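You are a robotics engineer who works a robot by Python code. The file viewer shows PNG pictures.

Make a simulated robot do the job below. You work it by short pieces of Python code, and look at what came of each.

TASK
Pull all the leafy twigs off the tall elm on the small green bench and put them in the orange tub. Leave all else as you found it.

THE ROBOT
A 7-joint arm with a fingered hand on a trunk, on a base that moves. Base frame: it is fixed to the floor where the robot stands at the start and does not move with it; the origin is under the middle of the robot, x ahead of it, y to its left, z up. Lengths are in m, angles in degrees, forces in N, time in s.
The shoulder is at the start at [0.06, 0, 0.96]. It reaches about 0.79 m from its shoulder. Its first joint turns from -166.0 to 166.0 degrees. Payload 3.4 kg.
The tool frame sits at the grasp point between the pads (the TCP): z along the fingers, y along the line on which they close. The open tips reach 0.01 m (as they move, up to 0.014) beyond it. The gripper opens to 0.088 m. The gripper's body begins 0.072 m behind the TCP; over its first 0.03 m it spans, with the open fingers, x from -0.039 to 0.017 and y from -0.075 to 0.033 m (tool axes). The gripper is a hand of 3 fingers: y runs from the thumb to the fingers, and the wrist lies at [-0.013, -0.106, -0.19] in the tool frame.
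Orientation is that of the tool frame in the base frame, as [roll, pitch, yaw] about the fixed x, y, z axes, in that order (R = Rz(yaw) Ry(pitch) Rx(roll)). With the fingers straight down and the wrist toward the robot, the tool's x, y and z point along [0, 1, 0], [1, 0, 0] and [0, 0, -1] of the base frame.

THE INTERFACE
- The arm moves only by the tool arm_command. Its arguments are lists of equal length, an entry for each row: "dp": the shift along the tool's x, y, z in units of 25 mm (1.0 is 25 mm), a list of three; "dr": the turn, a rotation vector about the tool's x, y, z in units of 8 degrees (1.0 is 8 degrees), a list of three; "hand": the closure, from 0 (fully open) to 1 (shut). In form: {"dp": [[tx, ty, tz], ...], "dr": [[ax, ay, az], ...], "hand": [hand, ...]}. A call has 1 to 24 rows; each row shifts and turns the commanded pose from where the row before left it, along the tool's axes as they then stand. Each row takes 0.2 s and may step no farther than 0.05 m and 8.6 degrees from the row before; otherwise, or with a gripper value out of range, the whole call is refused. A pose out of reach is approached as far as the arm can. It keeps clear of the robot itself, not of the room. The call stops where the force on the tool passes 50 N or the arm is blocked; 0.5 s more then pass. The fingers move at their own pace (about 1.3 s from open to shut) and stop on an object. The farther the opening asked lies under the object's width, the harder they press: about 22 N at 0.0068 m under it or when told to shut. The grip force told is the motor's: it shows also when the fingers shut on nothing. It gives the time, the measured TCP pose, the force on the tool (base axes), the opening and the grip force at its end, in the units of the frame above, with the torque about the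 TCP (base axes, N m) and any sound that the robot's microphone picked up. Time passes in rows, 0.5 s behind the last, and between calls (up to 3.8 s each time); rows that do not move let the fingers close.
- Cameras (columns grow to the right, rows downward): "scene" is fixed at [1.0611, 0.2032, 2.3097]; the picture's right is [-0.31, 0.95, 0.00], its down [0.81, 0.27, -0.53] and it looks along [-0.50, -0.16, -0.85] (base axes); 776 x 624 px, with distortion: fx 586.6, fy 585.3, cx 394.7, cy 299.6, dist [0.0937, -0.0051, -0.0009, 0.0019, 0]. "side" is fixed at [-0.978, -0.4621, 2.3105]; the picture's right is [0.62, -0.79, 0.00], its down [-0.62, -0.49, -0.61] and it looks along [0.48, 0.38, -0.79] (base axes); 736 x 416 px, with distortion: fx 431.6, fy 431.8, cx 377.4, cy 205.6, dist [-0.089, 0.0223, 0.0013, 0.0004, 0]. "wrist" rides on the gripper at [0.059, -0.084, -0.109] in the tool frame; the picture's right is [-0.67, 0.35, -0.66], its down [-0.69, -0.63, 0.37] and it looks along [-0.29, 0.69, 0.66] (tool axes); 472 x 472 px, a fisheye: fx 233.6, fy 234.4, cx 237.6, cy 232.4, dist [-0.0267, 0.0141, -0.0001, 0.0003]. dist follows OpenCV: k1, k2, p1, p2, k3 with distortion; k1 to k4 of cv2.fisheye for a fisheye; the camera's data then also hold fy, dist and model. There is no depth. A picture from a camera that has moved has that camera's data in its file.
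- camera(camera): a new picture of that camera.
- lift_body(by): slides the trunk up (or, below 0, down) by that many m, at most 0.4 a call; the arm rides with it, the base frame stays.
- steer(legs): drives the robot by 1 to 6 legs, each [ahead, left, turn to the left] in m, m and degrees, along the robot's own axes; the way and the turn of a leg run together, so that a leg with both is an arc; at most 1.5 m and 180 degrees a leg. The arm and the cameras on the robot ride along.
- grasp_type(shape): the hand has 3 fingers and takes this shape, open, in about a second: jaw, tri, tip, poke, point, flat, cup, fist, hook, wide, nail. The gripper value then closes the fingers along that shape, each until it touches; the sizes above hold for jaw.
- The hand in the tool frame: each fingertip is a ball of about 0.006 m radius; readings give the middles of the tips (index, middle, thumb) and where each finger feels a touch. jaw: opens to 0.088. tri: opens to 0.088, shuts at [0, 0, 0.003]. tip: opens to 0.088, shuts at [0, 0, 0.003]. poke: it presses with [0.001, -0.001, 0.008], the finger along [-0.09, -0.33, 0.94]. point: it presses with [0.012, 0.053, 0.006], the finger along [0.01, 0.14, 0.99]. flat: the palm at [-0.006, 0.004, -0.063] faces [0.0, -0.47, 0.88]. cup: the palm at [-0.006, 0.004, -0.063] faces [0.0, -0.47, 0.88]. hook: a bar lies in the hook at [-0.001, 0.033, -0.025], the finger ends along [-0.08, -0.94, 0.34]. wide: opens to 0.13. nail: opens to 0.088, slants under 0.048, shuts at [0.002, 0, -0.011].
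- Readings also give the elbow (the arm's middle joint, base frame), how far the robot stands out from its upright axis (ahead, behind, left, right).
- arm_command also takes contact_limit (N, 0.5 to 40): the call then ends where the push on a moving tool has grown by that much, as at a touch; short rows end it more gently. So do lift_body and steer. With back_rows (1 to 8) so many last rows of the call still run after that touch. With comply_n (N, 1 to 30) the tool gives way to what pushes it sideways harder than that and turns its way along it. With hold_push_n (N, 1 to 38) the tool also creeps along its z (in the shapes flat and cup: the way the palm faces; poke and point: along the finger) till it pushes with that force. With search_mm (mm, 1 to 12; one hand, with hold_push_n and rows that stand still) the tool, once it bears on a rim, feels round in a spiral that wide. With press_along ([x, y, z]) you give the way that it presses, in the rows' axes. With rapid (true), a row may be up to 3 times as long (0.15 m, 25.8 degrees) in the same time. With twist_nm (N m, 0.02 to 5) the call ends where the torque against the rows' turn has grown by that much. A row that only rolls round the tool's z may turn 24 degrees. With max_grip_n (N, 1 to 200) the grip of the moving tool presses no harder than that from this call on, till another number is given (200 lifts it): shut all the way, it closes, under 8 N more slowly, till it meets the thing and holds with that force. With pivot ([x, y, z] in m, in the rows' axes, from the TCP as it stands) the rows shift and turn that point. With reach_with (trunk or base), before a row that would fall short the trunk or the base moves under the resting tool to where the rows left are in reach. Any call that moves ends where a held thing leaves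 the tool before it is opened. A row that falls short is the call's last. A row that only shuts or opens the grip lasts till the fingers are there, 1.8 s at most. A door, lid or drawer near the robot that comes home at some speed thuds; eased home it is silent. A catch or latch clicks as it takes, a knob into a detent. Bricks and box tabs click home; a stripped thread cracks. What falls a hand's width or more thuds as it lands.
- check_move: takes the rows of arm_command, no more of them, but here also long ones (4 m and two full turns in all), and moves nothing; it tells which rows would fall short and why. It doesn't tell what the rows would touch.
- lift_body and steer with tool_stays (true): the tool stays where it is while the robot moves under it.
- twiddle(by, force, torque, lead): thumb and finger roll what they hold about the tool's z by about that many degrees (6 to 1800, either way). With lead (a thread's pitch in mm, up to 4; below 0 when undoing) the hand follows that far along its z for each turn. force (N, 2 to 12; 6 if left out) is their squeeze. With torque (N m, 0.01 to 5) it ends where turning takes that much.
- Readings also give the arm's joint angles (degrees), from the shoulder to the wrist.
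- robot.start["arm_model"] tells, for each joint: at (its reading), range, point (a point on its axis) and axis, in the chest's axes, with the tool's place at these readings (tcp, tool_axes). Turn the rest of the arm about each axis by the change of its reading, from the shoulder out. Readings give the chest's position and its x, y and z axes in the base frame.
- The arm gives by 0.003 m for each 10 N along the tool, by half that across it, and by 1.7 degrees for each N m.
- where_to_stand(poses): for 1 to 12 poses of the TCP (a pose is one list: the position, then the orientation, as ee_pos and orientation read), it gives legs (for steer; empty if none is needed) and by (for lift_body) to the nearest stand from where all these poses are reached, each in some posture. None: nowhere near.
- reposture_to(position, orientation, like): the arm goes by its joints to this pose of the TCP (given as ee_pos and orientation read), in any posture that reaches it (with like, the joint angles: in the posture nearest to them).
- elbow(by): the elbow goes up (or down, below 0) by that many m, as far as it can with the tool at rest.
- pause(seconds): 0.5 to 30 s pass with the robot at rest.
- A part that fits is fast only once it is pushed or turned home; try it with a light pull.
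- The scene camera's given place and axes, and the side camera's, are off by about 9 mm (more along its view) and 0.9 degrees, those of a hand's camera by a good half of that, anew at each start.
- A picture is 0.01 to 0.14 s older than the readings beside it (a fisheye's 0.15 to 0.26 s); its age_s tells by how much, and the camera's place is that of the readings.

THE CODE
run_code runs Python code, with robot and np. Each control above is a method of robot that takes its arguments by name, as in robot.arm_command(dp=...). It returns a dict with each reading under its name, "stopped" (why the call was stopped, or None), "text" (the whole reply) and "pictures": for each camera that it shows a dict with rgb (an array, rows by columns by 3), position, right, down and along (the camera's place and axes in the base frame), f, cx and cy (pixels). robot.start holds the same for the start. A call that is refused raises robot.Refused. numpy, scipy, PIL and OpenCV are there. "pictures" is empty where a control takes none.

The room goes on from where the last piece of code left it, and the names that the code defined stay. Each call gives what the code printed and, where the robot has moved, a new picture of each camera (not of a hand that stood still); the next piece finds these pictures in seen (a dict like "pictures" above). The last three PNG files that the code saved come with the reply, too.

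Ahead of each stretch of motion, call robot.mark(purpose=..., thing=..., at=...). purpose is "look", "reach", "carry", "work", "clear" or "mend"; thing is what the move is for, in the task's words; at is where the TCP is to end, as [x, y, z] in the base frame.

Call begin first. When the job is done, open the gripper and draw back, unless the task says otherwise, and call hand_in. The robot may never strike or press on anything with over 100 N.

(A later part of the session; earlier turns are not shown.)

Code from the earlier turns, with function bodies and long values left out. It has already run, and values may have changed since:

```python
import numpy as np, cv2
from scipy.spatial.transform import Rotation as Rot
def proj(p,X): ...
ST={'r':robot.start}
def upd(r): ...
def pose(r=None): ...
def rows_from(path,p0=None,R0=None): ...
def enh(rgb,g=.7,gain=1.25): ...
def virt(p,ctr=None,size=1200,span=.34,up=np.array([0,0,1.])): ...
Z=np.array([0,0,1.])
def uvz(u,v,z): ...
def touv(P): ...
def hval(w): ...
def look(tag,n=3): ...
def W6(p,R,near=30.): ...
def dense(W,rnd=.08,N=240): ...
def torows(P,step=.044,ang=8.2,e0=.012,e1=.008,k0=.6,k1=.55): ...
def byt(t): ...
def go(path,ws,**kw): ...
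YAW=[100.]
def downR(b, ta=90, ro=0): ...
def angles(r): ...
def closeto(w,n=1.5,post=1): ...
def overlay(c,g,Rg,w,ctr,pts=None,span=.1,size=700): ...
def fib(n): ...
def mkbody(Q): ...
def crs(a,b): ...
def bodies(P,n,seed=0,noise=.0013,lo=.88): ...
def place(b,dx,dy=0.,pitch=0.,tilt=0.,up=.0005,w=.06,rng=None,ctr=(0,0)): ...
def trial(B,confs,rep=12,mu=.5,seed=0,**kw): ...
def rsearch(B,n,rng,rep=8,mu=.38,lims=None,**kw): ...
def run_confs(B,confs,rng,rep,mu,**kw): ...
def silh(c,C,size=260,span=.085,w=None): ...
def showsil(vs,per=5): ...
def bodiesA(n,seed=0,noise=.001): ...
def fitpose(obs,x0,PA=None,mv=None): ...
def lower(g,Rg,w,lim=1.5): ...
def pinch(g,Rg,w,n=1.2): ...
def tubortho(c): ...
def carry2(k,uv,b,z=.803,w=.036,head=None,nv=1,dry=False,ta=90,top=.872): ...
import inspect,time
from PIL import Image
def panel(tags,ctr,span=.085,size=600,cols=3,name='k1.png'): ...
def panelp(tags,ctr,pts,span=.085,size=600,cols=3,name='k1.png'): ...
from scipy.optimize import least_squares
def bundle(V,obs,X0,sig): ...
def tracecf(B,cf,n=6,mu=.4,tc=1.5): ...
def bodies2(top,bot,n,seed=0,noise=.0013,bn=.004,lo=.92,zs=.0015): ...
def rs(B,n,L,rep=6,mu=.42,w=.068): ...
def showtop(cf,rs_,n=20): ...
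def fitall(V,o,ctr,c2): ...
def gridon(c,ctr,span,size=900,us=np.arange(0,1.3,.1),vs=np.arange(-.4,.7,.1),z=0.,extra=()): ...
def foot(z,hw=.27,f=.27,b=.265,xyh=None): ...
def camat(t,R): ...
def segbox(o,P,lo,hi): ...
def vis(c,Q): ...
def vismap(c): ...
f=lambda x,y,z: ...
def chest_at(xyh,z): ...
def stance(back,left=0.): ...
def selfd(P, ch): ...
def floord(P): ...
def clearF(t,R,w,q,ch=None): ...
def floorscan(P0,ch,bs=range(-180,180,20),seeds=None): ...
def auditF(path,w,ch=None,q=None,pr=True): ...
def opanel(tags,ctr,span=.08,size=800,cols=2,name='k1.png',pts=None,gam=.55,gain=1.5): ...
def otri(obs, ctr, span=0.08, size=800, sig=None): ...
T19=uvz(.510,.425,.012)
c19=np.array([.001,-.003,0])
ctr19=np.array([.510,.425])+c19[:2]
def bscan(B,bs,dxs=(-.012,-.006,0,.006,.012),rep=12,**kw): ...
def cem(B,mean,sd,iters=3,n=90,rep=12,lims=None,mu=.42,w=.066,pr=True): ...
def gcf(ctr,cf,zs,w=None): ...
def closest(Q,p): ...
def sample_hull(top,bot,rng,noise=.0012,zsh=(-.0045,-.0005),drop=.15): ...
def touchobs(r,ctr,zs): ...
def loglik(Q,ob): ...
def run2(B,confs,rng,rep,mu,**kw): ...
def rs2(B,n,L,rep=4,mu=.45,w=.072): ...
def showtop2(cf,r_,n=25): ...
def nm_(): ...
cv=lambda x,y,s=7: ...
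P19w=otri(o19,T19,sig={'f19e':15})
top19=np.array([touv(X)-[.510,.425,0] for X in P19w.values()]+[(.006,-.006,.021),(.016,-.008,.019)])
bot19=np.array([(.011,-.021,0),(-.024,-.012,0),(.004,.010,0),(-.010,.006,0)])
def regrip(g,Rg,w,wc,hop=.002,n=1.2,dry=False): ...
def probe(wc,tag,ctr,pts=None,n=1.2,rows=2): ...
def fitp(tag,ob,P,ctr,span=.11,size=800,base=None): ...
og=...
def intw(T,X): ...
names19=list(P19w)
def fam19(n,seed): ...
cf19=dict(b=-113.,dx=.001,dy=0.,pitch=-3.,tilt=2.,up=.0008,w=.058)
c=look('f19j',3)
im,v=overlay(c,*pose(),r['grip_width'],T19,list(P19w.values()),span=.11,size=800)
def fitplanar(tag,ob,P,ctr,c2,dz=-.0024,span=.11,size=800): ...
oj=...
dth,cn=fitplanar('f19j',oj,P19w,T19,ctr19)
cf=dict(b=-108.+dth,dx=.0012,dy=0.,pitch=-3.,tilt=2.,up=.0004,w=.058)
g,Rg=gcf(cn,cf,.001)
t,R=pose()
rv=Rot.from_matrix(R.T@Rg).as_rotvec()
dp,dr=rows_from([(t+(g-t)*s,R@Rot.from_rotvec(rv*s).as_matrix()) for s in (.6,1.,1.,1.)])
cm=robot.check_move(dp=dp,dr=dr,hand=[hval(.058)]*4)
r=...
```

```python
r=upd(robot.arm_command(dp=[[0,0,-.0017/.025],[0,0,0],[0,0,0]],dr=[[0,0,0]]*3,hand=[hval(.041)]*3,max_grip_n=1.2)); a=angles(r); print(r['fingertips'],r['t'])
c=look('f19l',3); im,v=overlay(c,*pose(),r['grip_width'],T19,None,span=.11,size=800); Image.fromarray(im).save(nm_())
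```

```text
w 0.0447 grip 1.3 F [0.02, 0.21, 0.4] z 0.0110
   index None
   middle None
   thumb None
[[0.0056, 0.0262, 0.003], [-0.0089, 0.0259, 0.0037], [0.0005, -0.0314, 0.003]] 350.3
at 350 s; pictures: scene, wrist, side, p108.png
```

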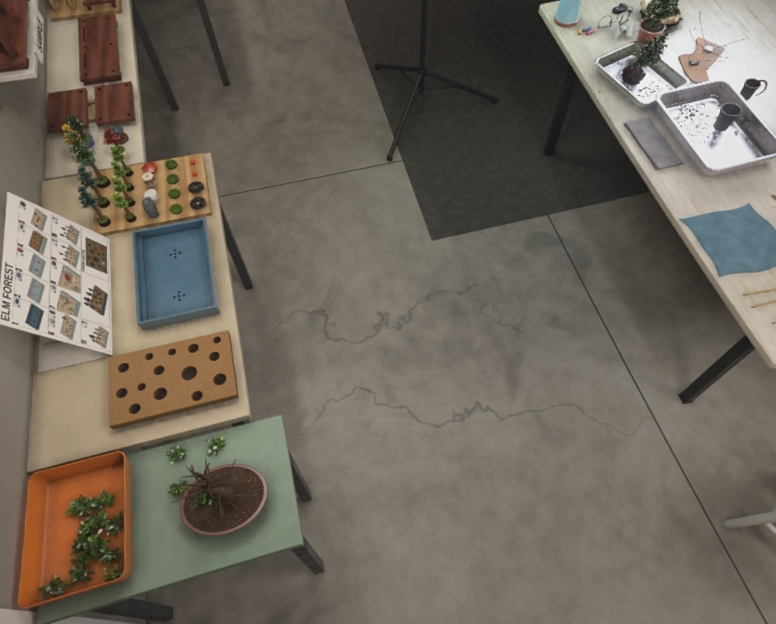

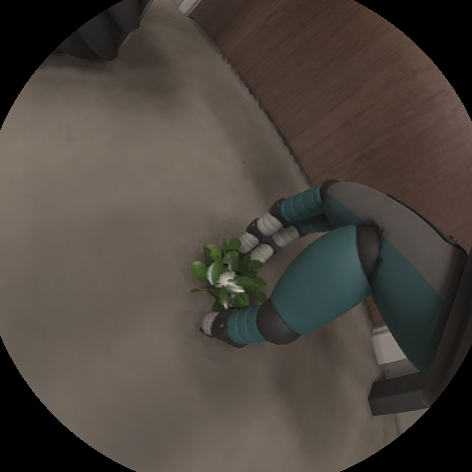

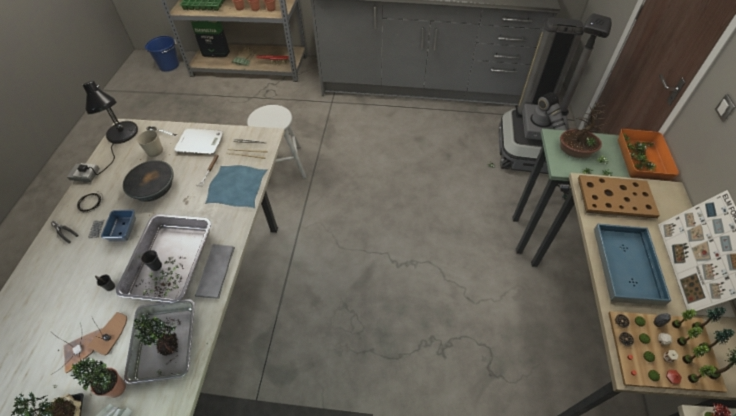

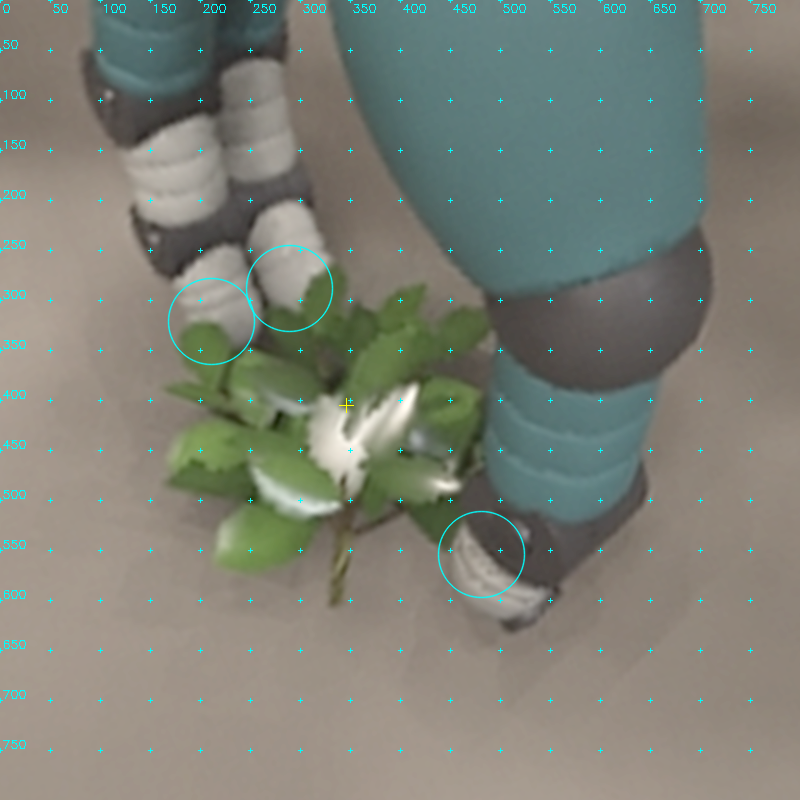

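```python
r=probe(.037,'f19m',T19,None,n=2.2)
```

```text
w 0.036 grip 1.7 F [0.12, -0.14, 0.17] z 0.0115
   index {'p': [5.0, 19.6, 1.8], 'lat': -18, 'down': -33}
   middle {'p': [-9.0, 18.2, 2.6], 'lat': -1, 'down': -18}
   thumb {'p': [-0.8, -24.5, 6.5], 'lat': -17, 'down': 53}
[[0.006, 0.0226, 0.0038], [-0.0089, 0.023, 0.0042], [0.0, -0.027, 0.0031]] 351.3
at 351 s; pictures: scene, wrist, side, p109.png
```

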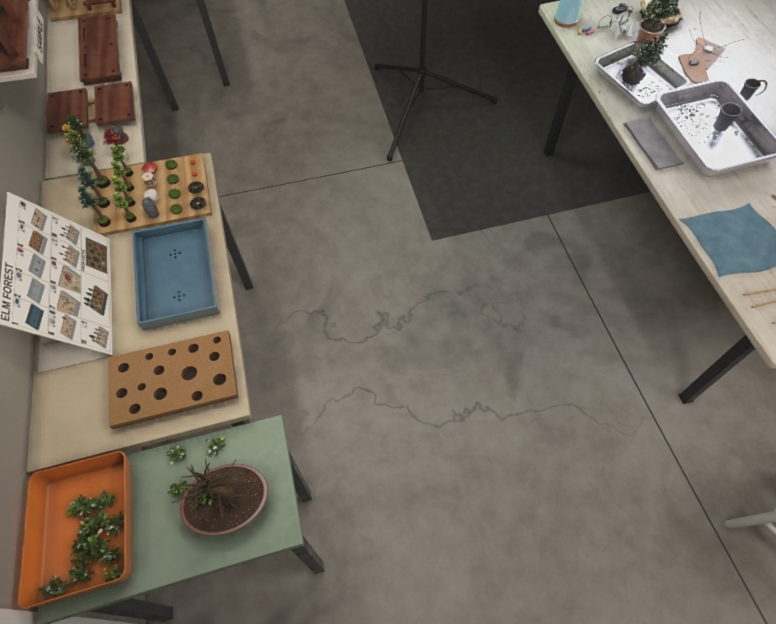

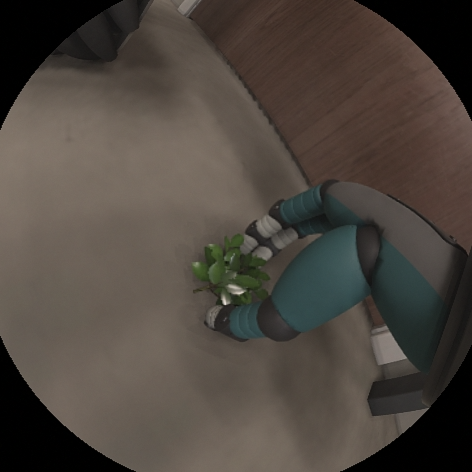

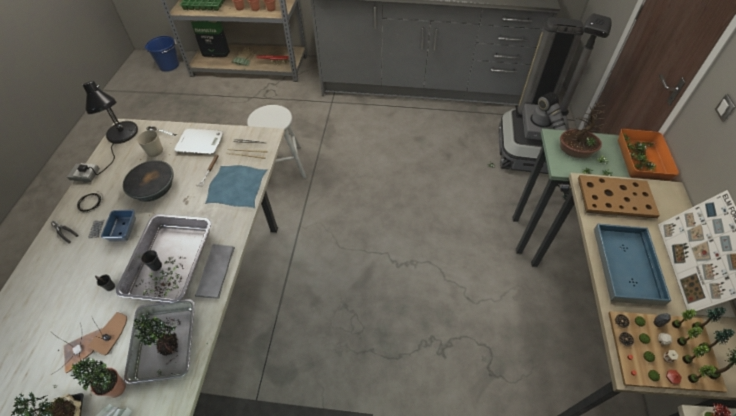

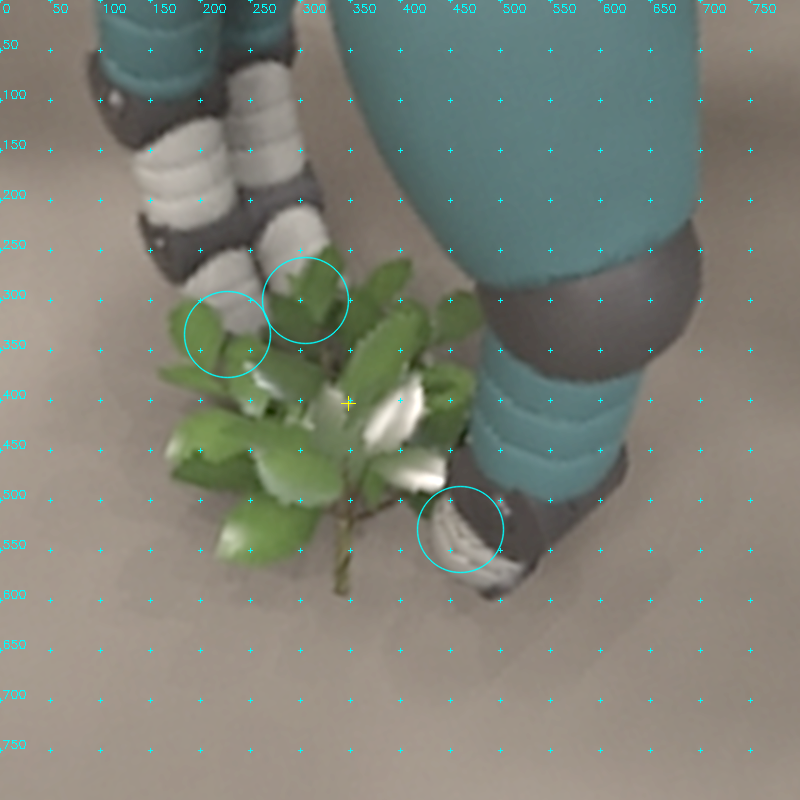

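```python
t,R=pose(); print(np.degrees(Rot.from_matrix(downR(cf['b']).T@R).as_rotvec()).round(1))
Rg=downR(cf['b'])@Rot.from_euler('yx',[3,-7.2],degrees=True).as_matrix(); g=t-R[:,0]*.0015-R[:,1]*.001; g[2]=.0141; rv=Rot.from_matrix(R.T@Rg).as_rotvec()
dp,dr=rows_from([(t+Z*.0008,R),(g,Rg),(g,Rg)]); cm=robot.check_move(dp=dp,dr=dr,hand=[hval(.055)]*3); print(cm['text'])
if 'every row is in reach' in cm['text']:
    robot.mark(purpose='mend',thing='fallen leafy twig',at=g.tolist())
    r=upd(robot.arm_command(dp=dp[:2],dr=dr[:2],hand=[hval(.055)]*2,max_grip_n=20)); e=(pose()[0]-g)@Rg; print('err',(e*1000).round(1),np.degrees(Rot.from_matrix(Rg.T@pose()[1]).as_rotvec()).round(1),r.get('touch'),r['wrist_force'],r['joint angles'])
    print('tip heights',((np.array(r['fingertips'])@pose()[1].T+pose()[0])[:,2]*1000).round(1))
    c=look('f19n',3); im,v=overlay(c,*pose(),r['grip_width'],T19,None,span=.11,size=800); Image.fromarray(im).save(nm_())
```

```text
[-2.8  2.   0.2]
every row is in reach
fingertips at the last pose, as now bent (base frame): [[1.312, -0.358, 0.014], [1.306, -0.37, 0.013], [1.264, -0.342, 0.008]]
err [0.5 0.5 0.2] [ 1.3 -0.3 -0.1] None [-0.3, -0.2, -0.1] [-27.3, 117.8, -31.9, 18.2, -100.1, -73.1, 48.4]
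tip heights [13.4 13.4  7.4]
at 353 s; pictures: scene, wrist, side, p110.png
```

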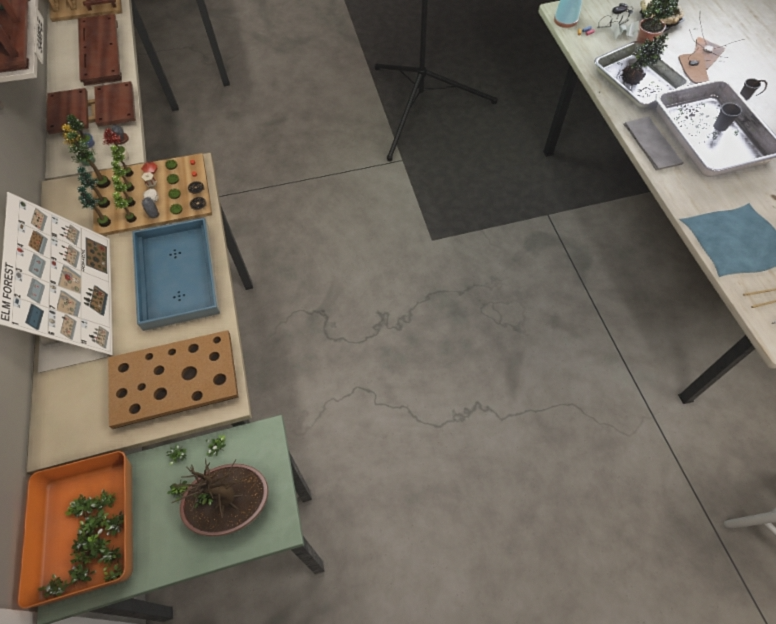

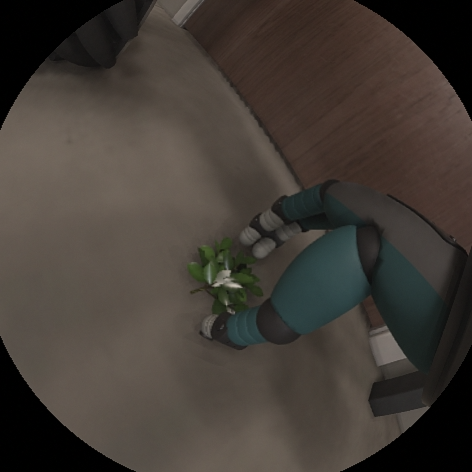

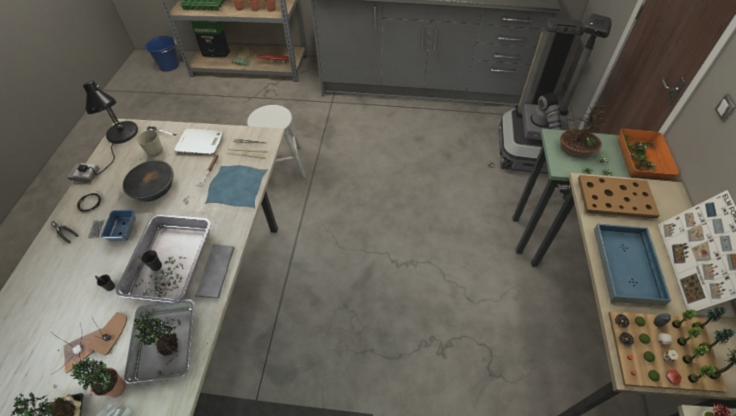

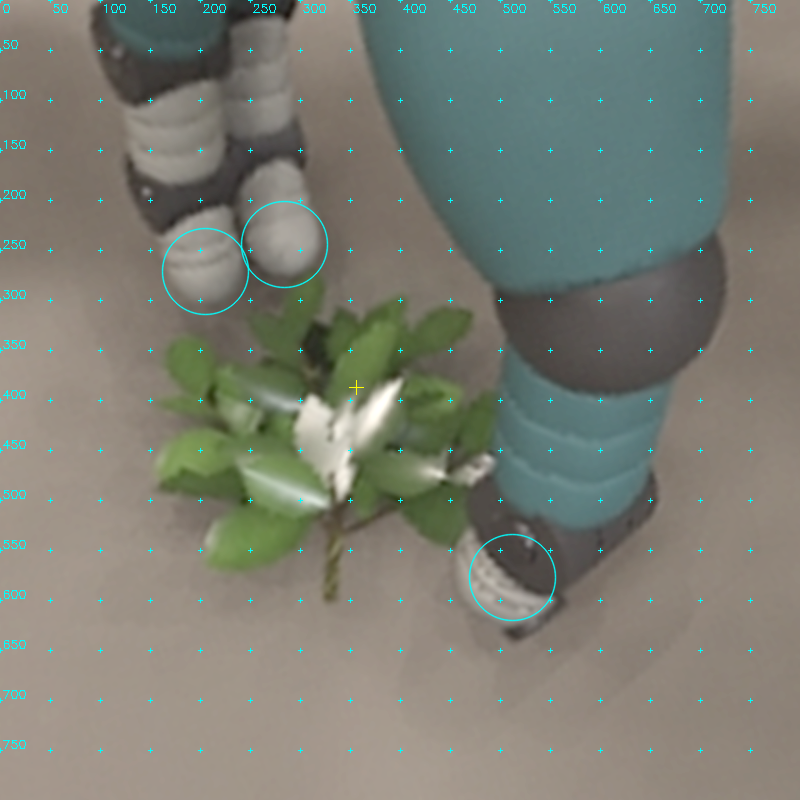

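```python
r=upd(robot.arm_command(dp=[[0,0,.0005/.025],[0,0,0],[0,0,0]],dr=[[0,0,0]]*3,hand=[hval(.038)]*3,max_grip_n=2.)); a=angles(r); print(r['fingertips'],r['t'],r['stopped'])
print('tip heights',((np.array(r['fingertips'])@pose()[1].T+pose()[0])[:,2]*1000).round(1))
c=look('f19o',3); im,v=overlay(c,*pose(),r['grip_width'],T19,None,span=.11,size=800); Image.fromarray(im).save(nm_())
```

```text
w 0.0391 grip 1.6 F [0.6, 0.0, 1.2] z 0.0142
   index {'p': [5.0, 21.5, 4.8], 'lat': -1, 'down': 27}
   middle {'p': [-8.2, 19.3, 5.0], 'lat': 15, 'down': 24}
   thumb {'p': [-1.4, -23.7, 7.0], 'lat': -22, 'down': 55}
[[0.0051, 0.0251, 0.0029], [-0.0095, 0.0239, 0.0029], [-0.0002, -0.0266, 0.0028]] 355.0 None
tip heights [14.1 13.3  8.7]
at 355 s; pictures: scene, wrist, side, p111.png
```

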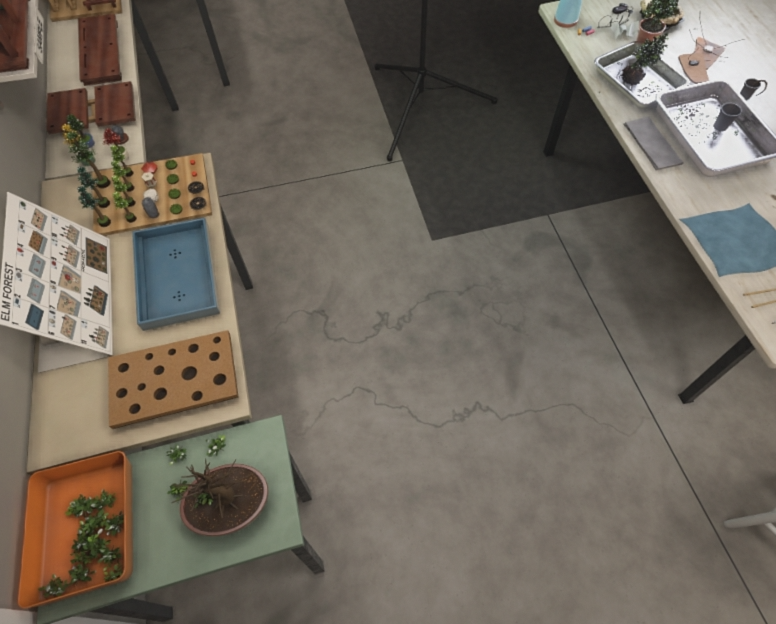

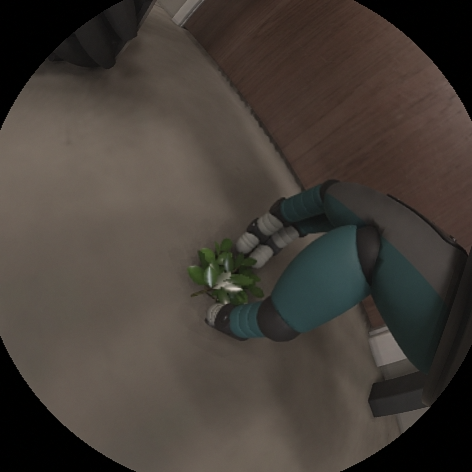

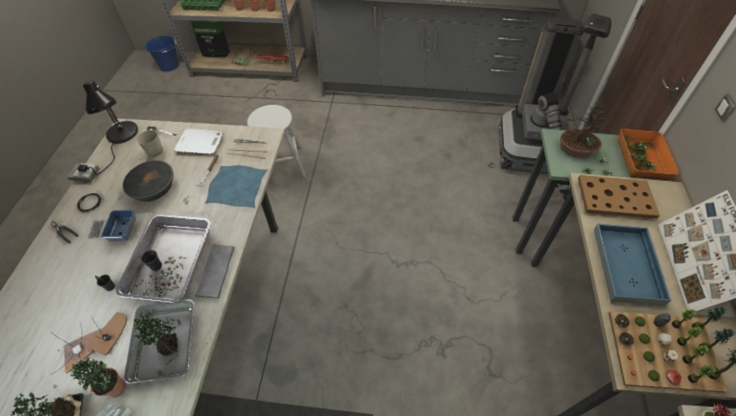

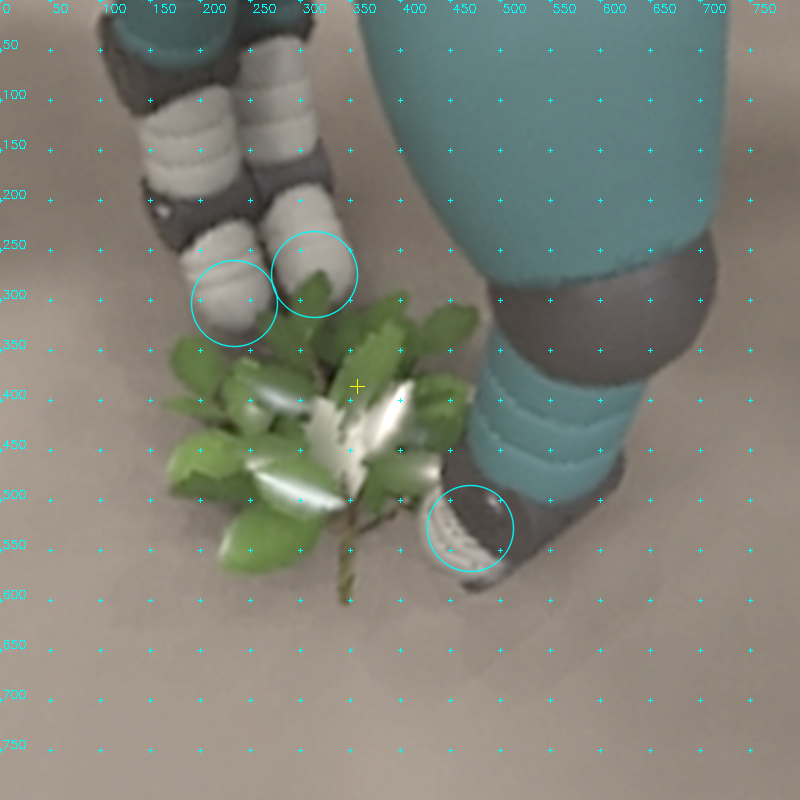

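```python
def fam19(n,seed):
    rg_=np.random.default_rng(seed); out=[]
    for i in range(n):
        T=top19.copy()+rg_.normal(size=top19.shape)*.0008; T[:,2]+=rg_.normal()*.0008-.0052; T[names19.index('F2'),2]-=rg_.uniform(0,.004); T[names19.index('G'),2]-=rg_.uniform(0,.002); T[:,2]=np.maximum(T[:,2],0)
        out.append(mkbody((np.vstack([T,bot19+np.c_[rg_.normal(size=(4,2))*.003,np.zeros(4)]])-c19)*[1,-1,1]))
    return out
B19=fam19(14,2); t0=time.time()
cfa=cem(B19,dict(b=-15,dx=.003,pitch=-1,up=.0015,tilt=0),dict(b=9,dx=.004,pitch=2.5,up=.0015,tilt=10),4,n=70,rep=12,mu=.45,lims=dict(up=(.0004,.01))); print(time.time()-t0)
on_=dict(stalk=(344,605),hub=(348,520),F=(220,560),E2=(168,488),D=(163,403),C=(188,335),B2=(322,270),A=(405,292),H2=(478,312),top=(400,322))
dth,cn=fitplanar('f19o',on_,P19w,T19,ctr19)
```

```text
0 mean 0.27 elite 0.61 {'b': (-13.3, 6.4), 'dx': (3.6, 4.1), 'pitch': (-2.0, 2.1), 'up': (1.1, 1.0), 'tilt': (2.1, 9.9)}
1 mean 0.39 elite 0.73 {'b': (-14.3, 5.1), 'dx': (4.2, 3.4), 'pitch': (-2.6, 1.7), 'up': (0.9, 0.7), 'tilt': (8.5, 9.1)}
2 mean 0.48 elite 0.74 {'b': (-15.3, 3.3), 'dx': (3.7, 3.6), 'pitch': (-3.4, 1.4), 'up': (0.9, 0.5), 'tilt': (9.0, 7.1)}
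3 mean 0.51 elite 0.73 {'b': (-15.7, 3.1), 'dx': (5.5, 2.0), 'pitch': (-4.3, 1.3), 'up': (0.8, 0.4), 'tilt': (9.3, 5.7)}
check [0.6667]
80.0625011920929
f19o turn -26.4 shift [5.8 3.2] res [ 1 -8 -5  6 -1  2  1  0  0 -1  6  2  0  2  1  0 -6 -5  2  0]
at 355 s; pictures: none, as the robot has not moved
```

```python
cf=dict(b=-15.5+dth,dx=.0045,dy=0.,pitch=-3.5,tilt=7.,up=.001,w=.068); g,Rg=gcf(cn,cf,.0003,w=.052); print(cf['b'],touv(g).round(4))
t,R=pose(); w0=W6(t,R,YAW[0]); wg=W6(g,Rg,32.9-cf['b'])
P=dense([w0,w0+np.r_[0,0,.004,0,0,0],wg+np.r_[0,0,.005,0,0,0],wg+np.r_[0,0,.001,0,0,0]],rnd=.002); path=[(t+Z*.001,R)]*2+torows(P,step=.02,e0=.004,e1=.003)
ws=[.082]*(len(path)-2)+[.068]*2; dp,dr=rows_from(path); cm=robot.check_move(dp=dp,dr=dr,hand=[hval(w) for w in ws]); print(len(path),cm['text']); o=auditF(path,.08)
def tiph(): r=ST['r']; t,R=pose(); return ((np.array(r['fingertips'])@R.T+t)[:,2]*1000).round(1)
if 'every row is in reach' in cm['text']:
    robot.mark(purpose='mend',thing='fallen leafy twig',at=g.tolist())
    r=go(path,ws,max_grip_n=20); YAW[0]=wg[3]; print('tips',tiph(),r.get('touch'))
    c=look('f19p',3); im,v=overlay(c,*pose(),r['grip_width'],T19,None,span=.11,size=800); Image.fromarray(im).save(nm_())
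```

```text
-41.86837805044452 [0.5198 0.4285 0.0126]
14 every row is in reach
fingertips at the last pose, as now bent (base frame): [[1.292, -0.379, 0.012], [1.279, -0.374, 0.011], [1.301, -0.327, 0.009]]
rows 14 self/room [-0.009  0.139] at [0 5] ikerr 0.0002 jump 13 margin 1 [-54.  95. -24.  87. -22. -47.  44.]
go: t 358.4 None err mm [-2.4  0.7 -0.6] deg 0.3 w 0.0691 grip 0.1 q [-41.  91. -13.  86. -26. -42.  30.] [] {}
tips [11.9 11.5  8.4] None
at 358 s; pictures: scene, wrist, side, p112.png
```

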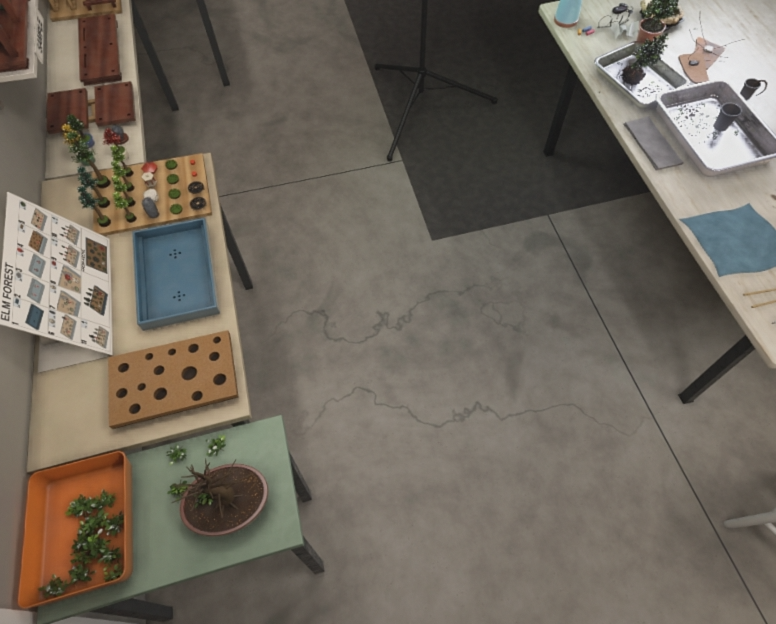

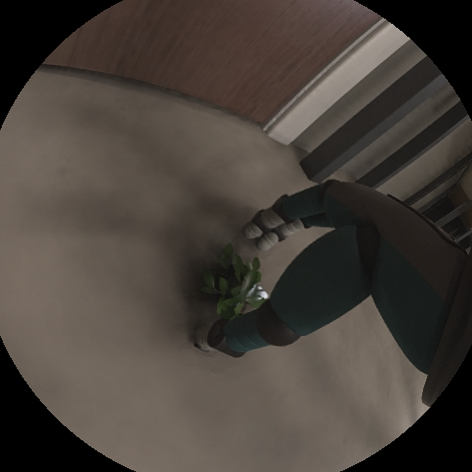

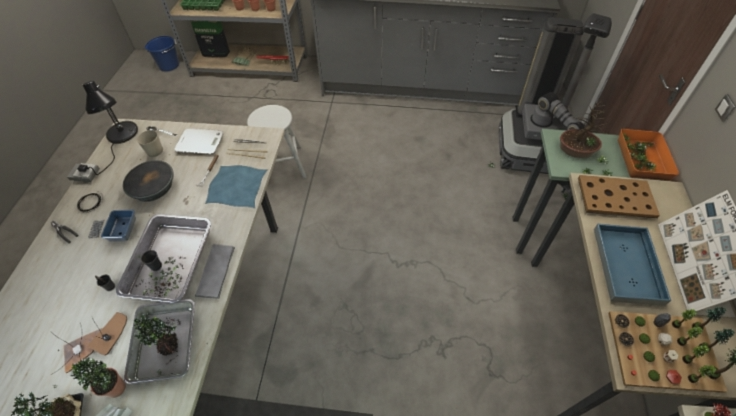

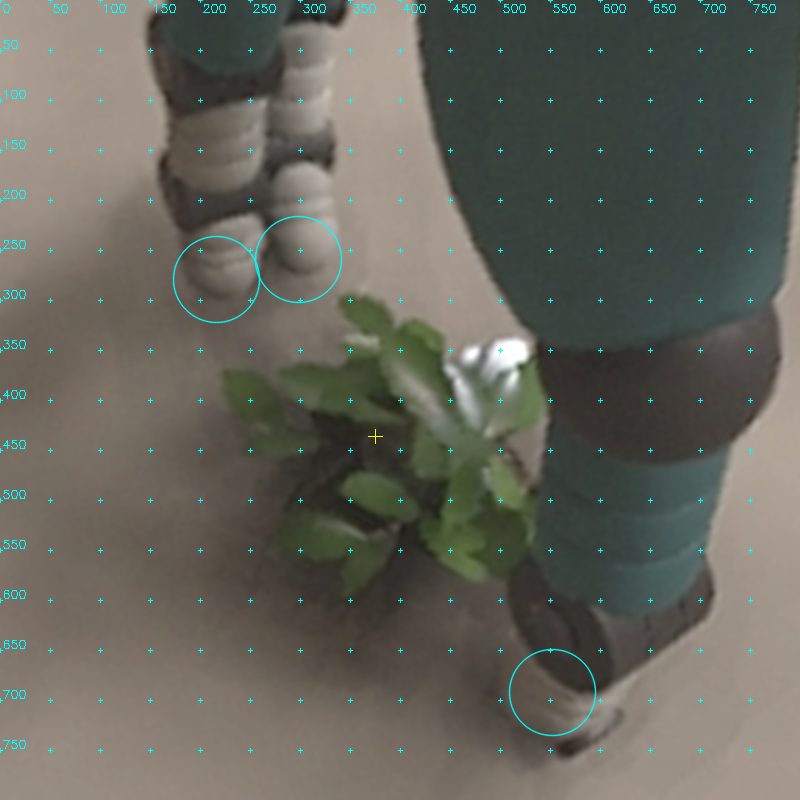

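```python
op=dict(A=(225,372),B=(248,447),B2=(278,372),C=(275,545),D=(348,598),E=(487,580),H2=(340,297),mid=(342,487))
for dz in (-.0024,-.005): d2,c2=fitplanar('f19p',op,P19w,T19,ctr19,dz=dz)
print(dth,cn)
def twpts(P,c2,cn,dth,dz):
    c_,s_=np.cos(np.radians(dth)),np.sin(np.radians(dth)); out={}
    for n_,X in P.items(): p=touv(X)-[c2[0],c2[1],0]; out[n_]=uvz(cn[0]+c_*p[0]-s_*p[1],cn[1]+s_*p[0]+c_*p[1],p[2]+dz)
    return out
t,R=pose(); R0=downR(cf['b'])
for lab,(a_,b_) in (('prev',(dth,cn)),('now',(d2,c2))):
    W_=twpts(P19w,ctr19,b_,a_,-.005); print(lab,{n_:((X-t)@R0*1000).round().astype(int)[:2].tolist() for n_,X in W_.items() if n_ in('A','H','H2','D','E','E2','F')})
print(((np.array(ST['r']['fingertips'])@R.T)@R0*1000).round(1))
im,v=overlay(byt('f19p'),t,R,.069,T19,list(twpts(P19w,ctr19,cn,dth,-.0024).values()),span=.11,size=800); Image.fromarray(enh(im,.8,1.3)).save(nm_())
```

```text
f19p turn -28.3 shift [3.  0.7] res [ 3  1 -2  9 -6  8 -1 -6  5 -9 -2 -1  5  0  0  2]
f19p turn -28.3 shift [0.8 1.4] res [  5   3  -1  10  -5  10   0  -7   4 -12  -7  -4   4   4   0   2]
-26.368378050444523 [0.5168 0.4252]
prev {'A': [13, 26], 'D': [18, -18], 'E': [4, -26], 'E2': [1, -28], 'F': [-8, -28], 'H': [-19, 26], 'H2': [-4, 22]}
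now {'A': [10, 28], 'D': [12, -16], 'E': [-1, -24], 'E2': [-5, -25], 'F': [-14, -25], 'H': [-23, 30], 'H2': [-8, 24]}
[[  5.5  39.7   1.1]
 [ -8.7  40.7   1.5]
 [  0.2 -41.    4.6]]
at 358 s; pictures: p113.png
```

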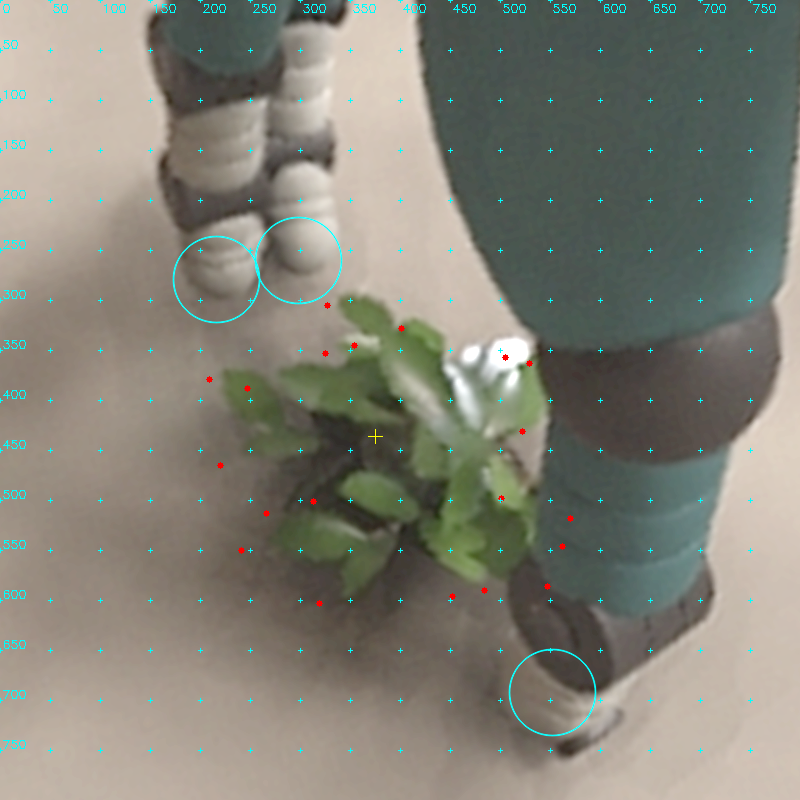

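```python
def fitjoint(obs,P,ctr,c2,span=.11,size=800):
    V={t_:virt(byt(t_),ctr,size,span) for t_ in obs}
    def f(x):
        W_=twpts(P,c2,np.array(c2)+x[1:3],x[0],x[3]); return np.concatenate([((proj(V[t_],np.array([W_[n_] for n_ in o]))-np.array(list(o.values())))/5).ravel() for t_,o in obs.items()])
    s=least_squares(f,np.zeros(4),x_scale=[1,.001,.001,.001],loss='soft_l1'); print('turn %.1f'%s.x[0],'shift,dz',(s.x[1:]*1000).round(1),'rms %.1f'%(s.fun.std()*5)); return s.x[0],np.array(c2)+s.x[1:3],s.x[3]
d2,c2,dz=fitjoint({'f19o':on_,'f19p':op},P19w,T19,ctr19)
W_=twpts(P19w,ctr19,c2,d2,dz); print({n_:(((X-t)@R0*1000).round().astype(int)[:2].tolist(),round(X[2]*1000,1)) for n_,X in W_.items() if n_ in('A','H','H2','D','E','E2','F','stalk')})
cf2=dict(cf,b=-15.5+d2); g2,Rg2=gcf(c2,cf2,.0003,w=.052); print(((g2-t)@R*1000).round(1),cf2['b'])
```

```text
turn -27.2 shift,dz [ 5.5 -0.1  0.6] rms 4.7
{'A': ([11, 23], np.float64(11.5)), 'D': ([15, -20], np.float64(13.0)), 'E': ([1, -28], np.float64(15.1)), 'E2': ([-2, -30], np.float64(16.2)), 'F': ([-11, -30], np.float64(10.2)), 'H': ([-22, 25], np.float64(6.0)), 'H2': ([-7, 20], np.float64(20.9)), 'stalk': ([-23, -19], np.float64(5.0))}
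[-0.2 -1.9  0.2] -42.706964994057216
at 358 s; pictures: none, as the robot has not moved
```

```python
def nudge_close(d,wpre,wc,tag,ctr,n=2.,rv=(0,0,0),pts=None,rows=3):
    t,R=pose(); r=upd(robot.arm_command(dp=[(np.array(d)@R/.025).tolist()]+[[0,0,0]]*rows,dr=[(np.array(rv)/8).tolist()]+[[0,0,0]]*rows,hand=[hval(wpre)]+[hval(wc) if wc>0 else 1.]*rows,max_grip_n=n)); a=angles(r); print(r['fingertips'],r['t'],r['stopped'],'tips',tiph())
    c=look(tag,3); im,v=overlay(c,*pose(),r['grip_width'],ctr,pts,span=.11,size=800); Image.fromarray(enh(im,.85,1.25)).save(nm_()); return r
r=nudge_close(-Z*.0014-R0[:,1]*.0015-R0[:,0]*.001,.066,.046,'f19q',T19)
```

```text
w 0.0434 grip 0.0 F [0.0, 0.18, 0.06] z 0.0121
   index None
   middle None
   thumb None
[[0.0052, 0.0274, 0.0038], [-0.0091, 0.0277, 0.0035], [0.0011, -0.0282, 0.0022]] 360.3 None tips [10.6  9.2  8.3]
at 360 s; pictures: scene, wrist, side, p114.png
```

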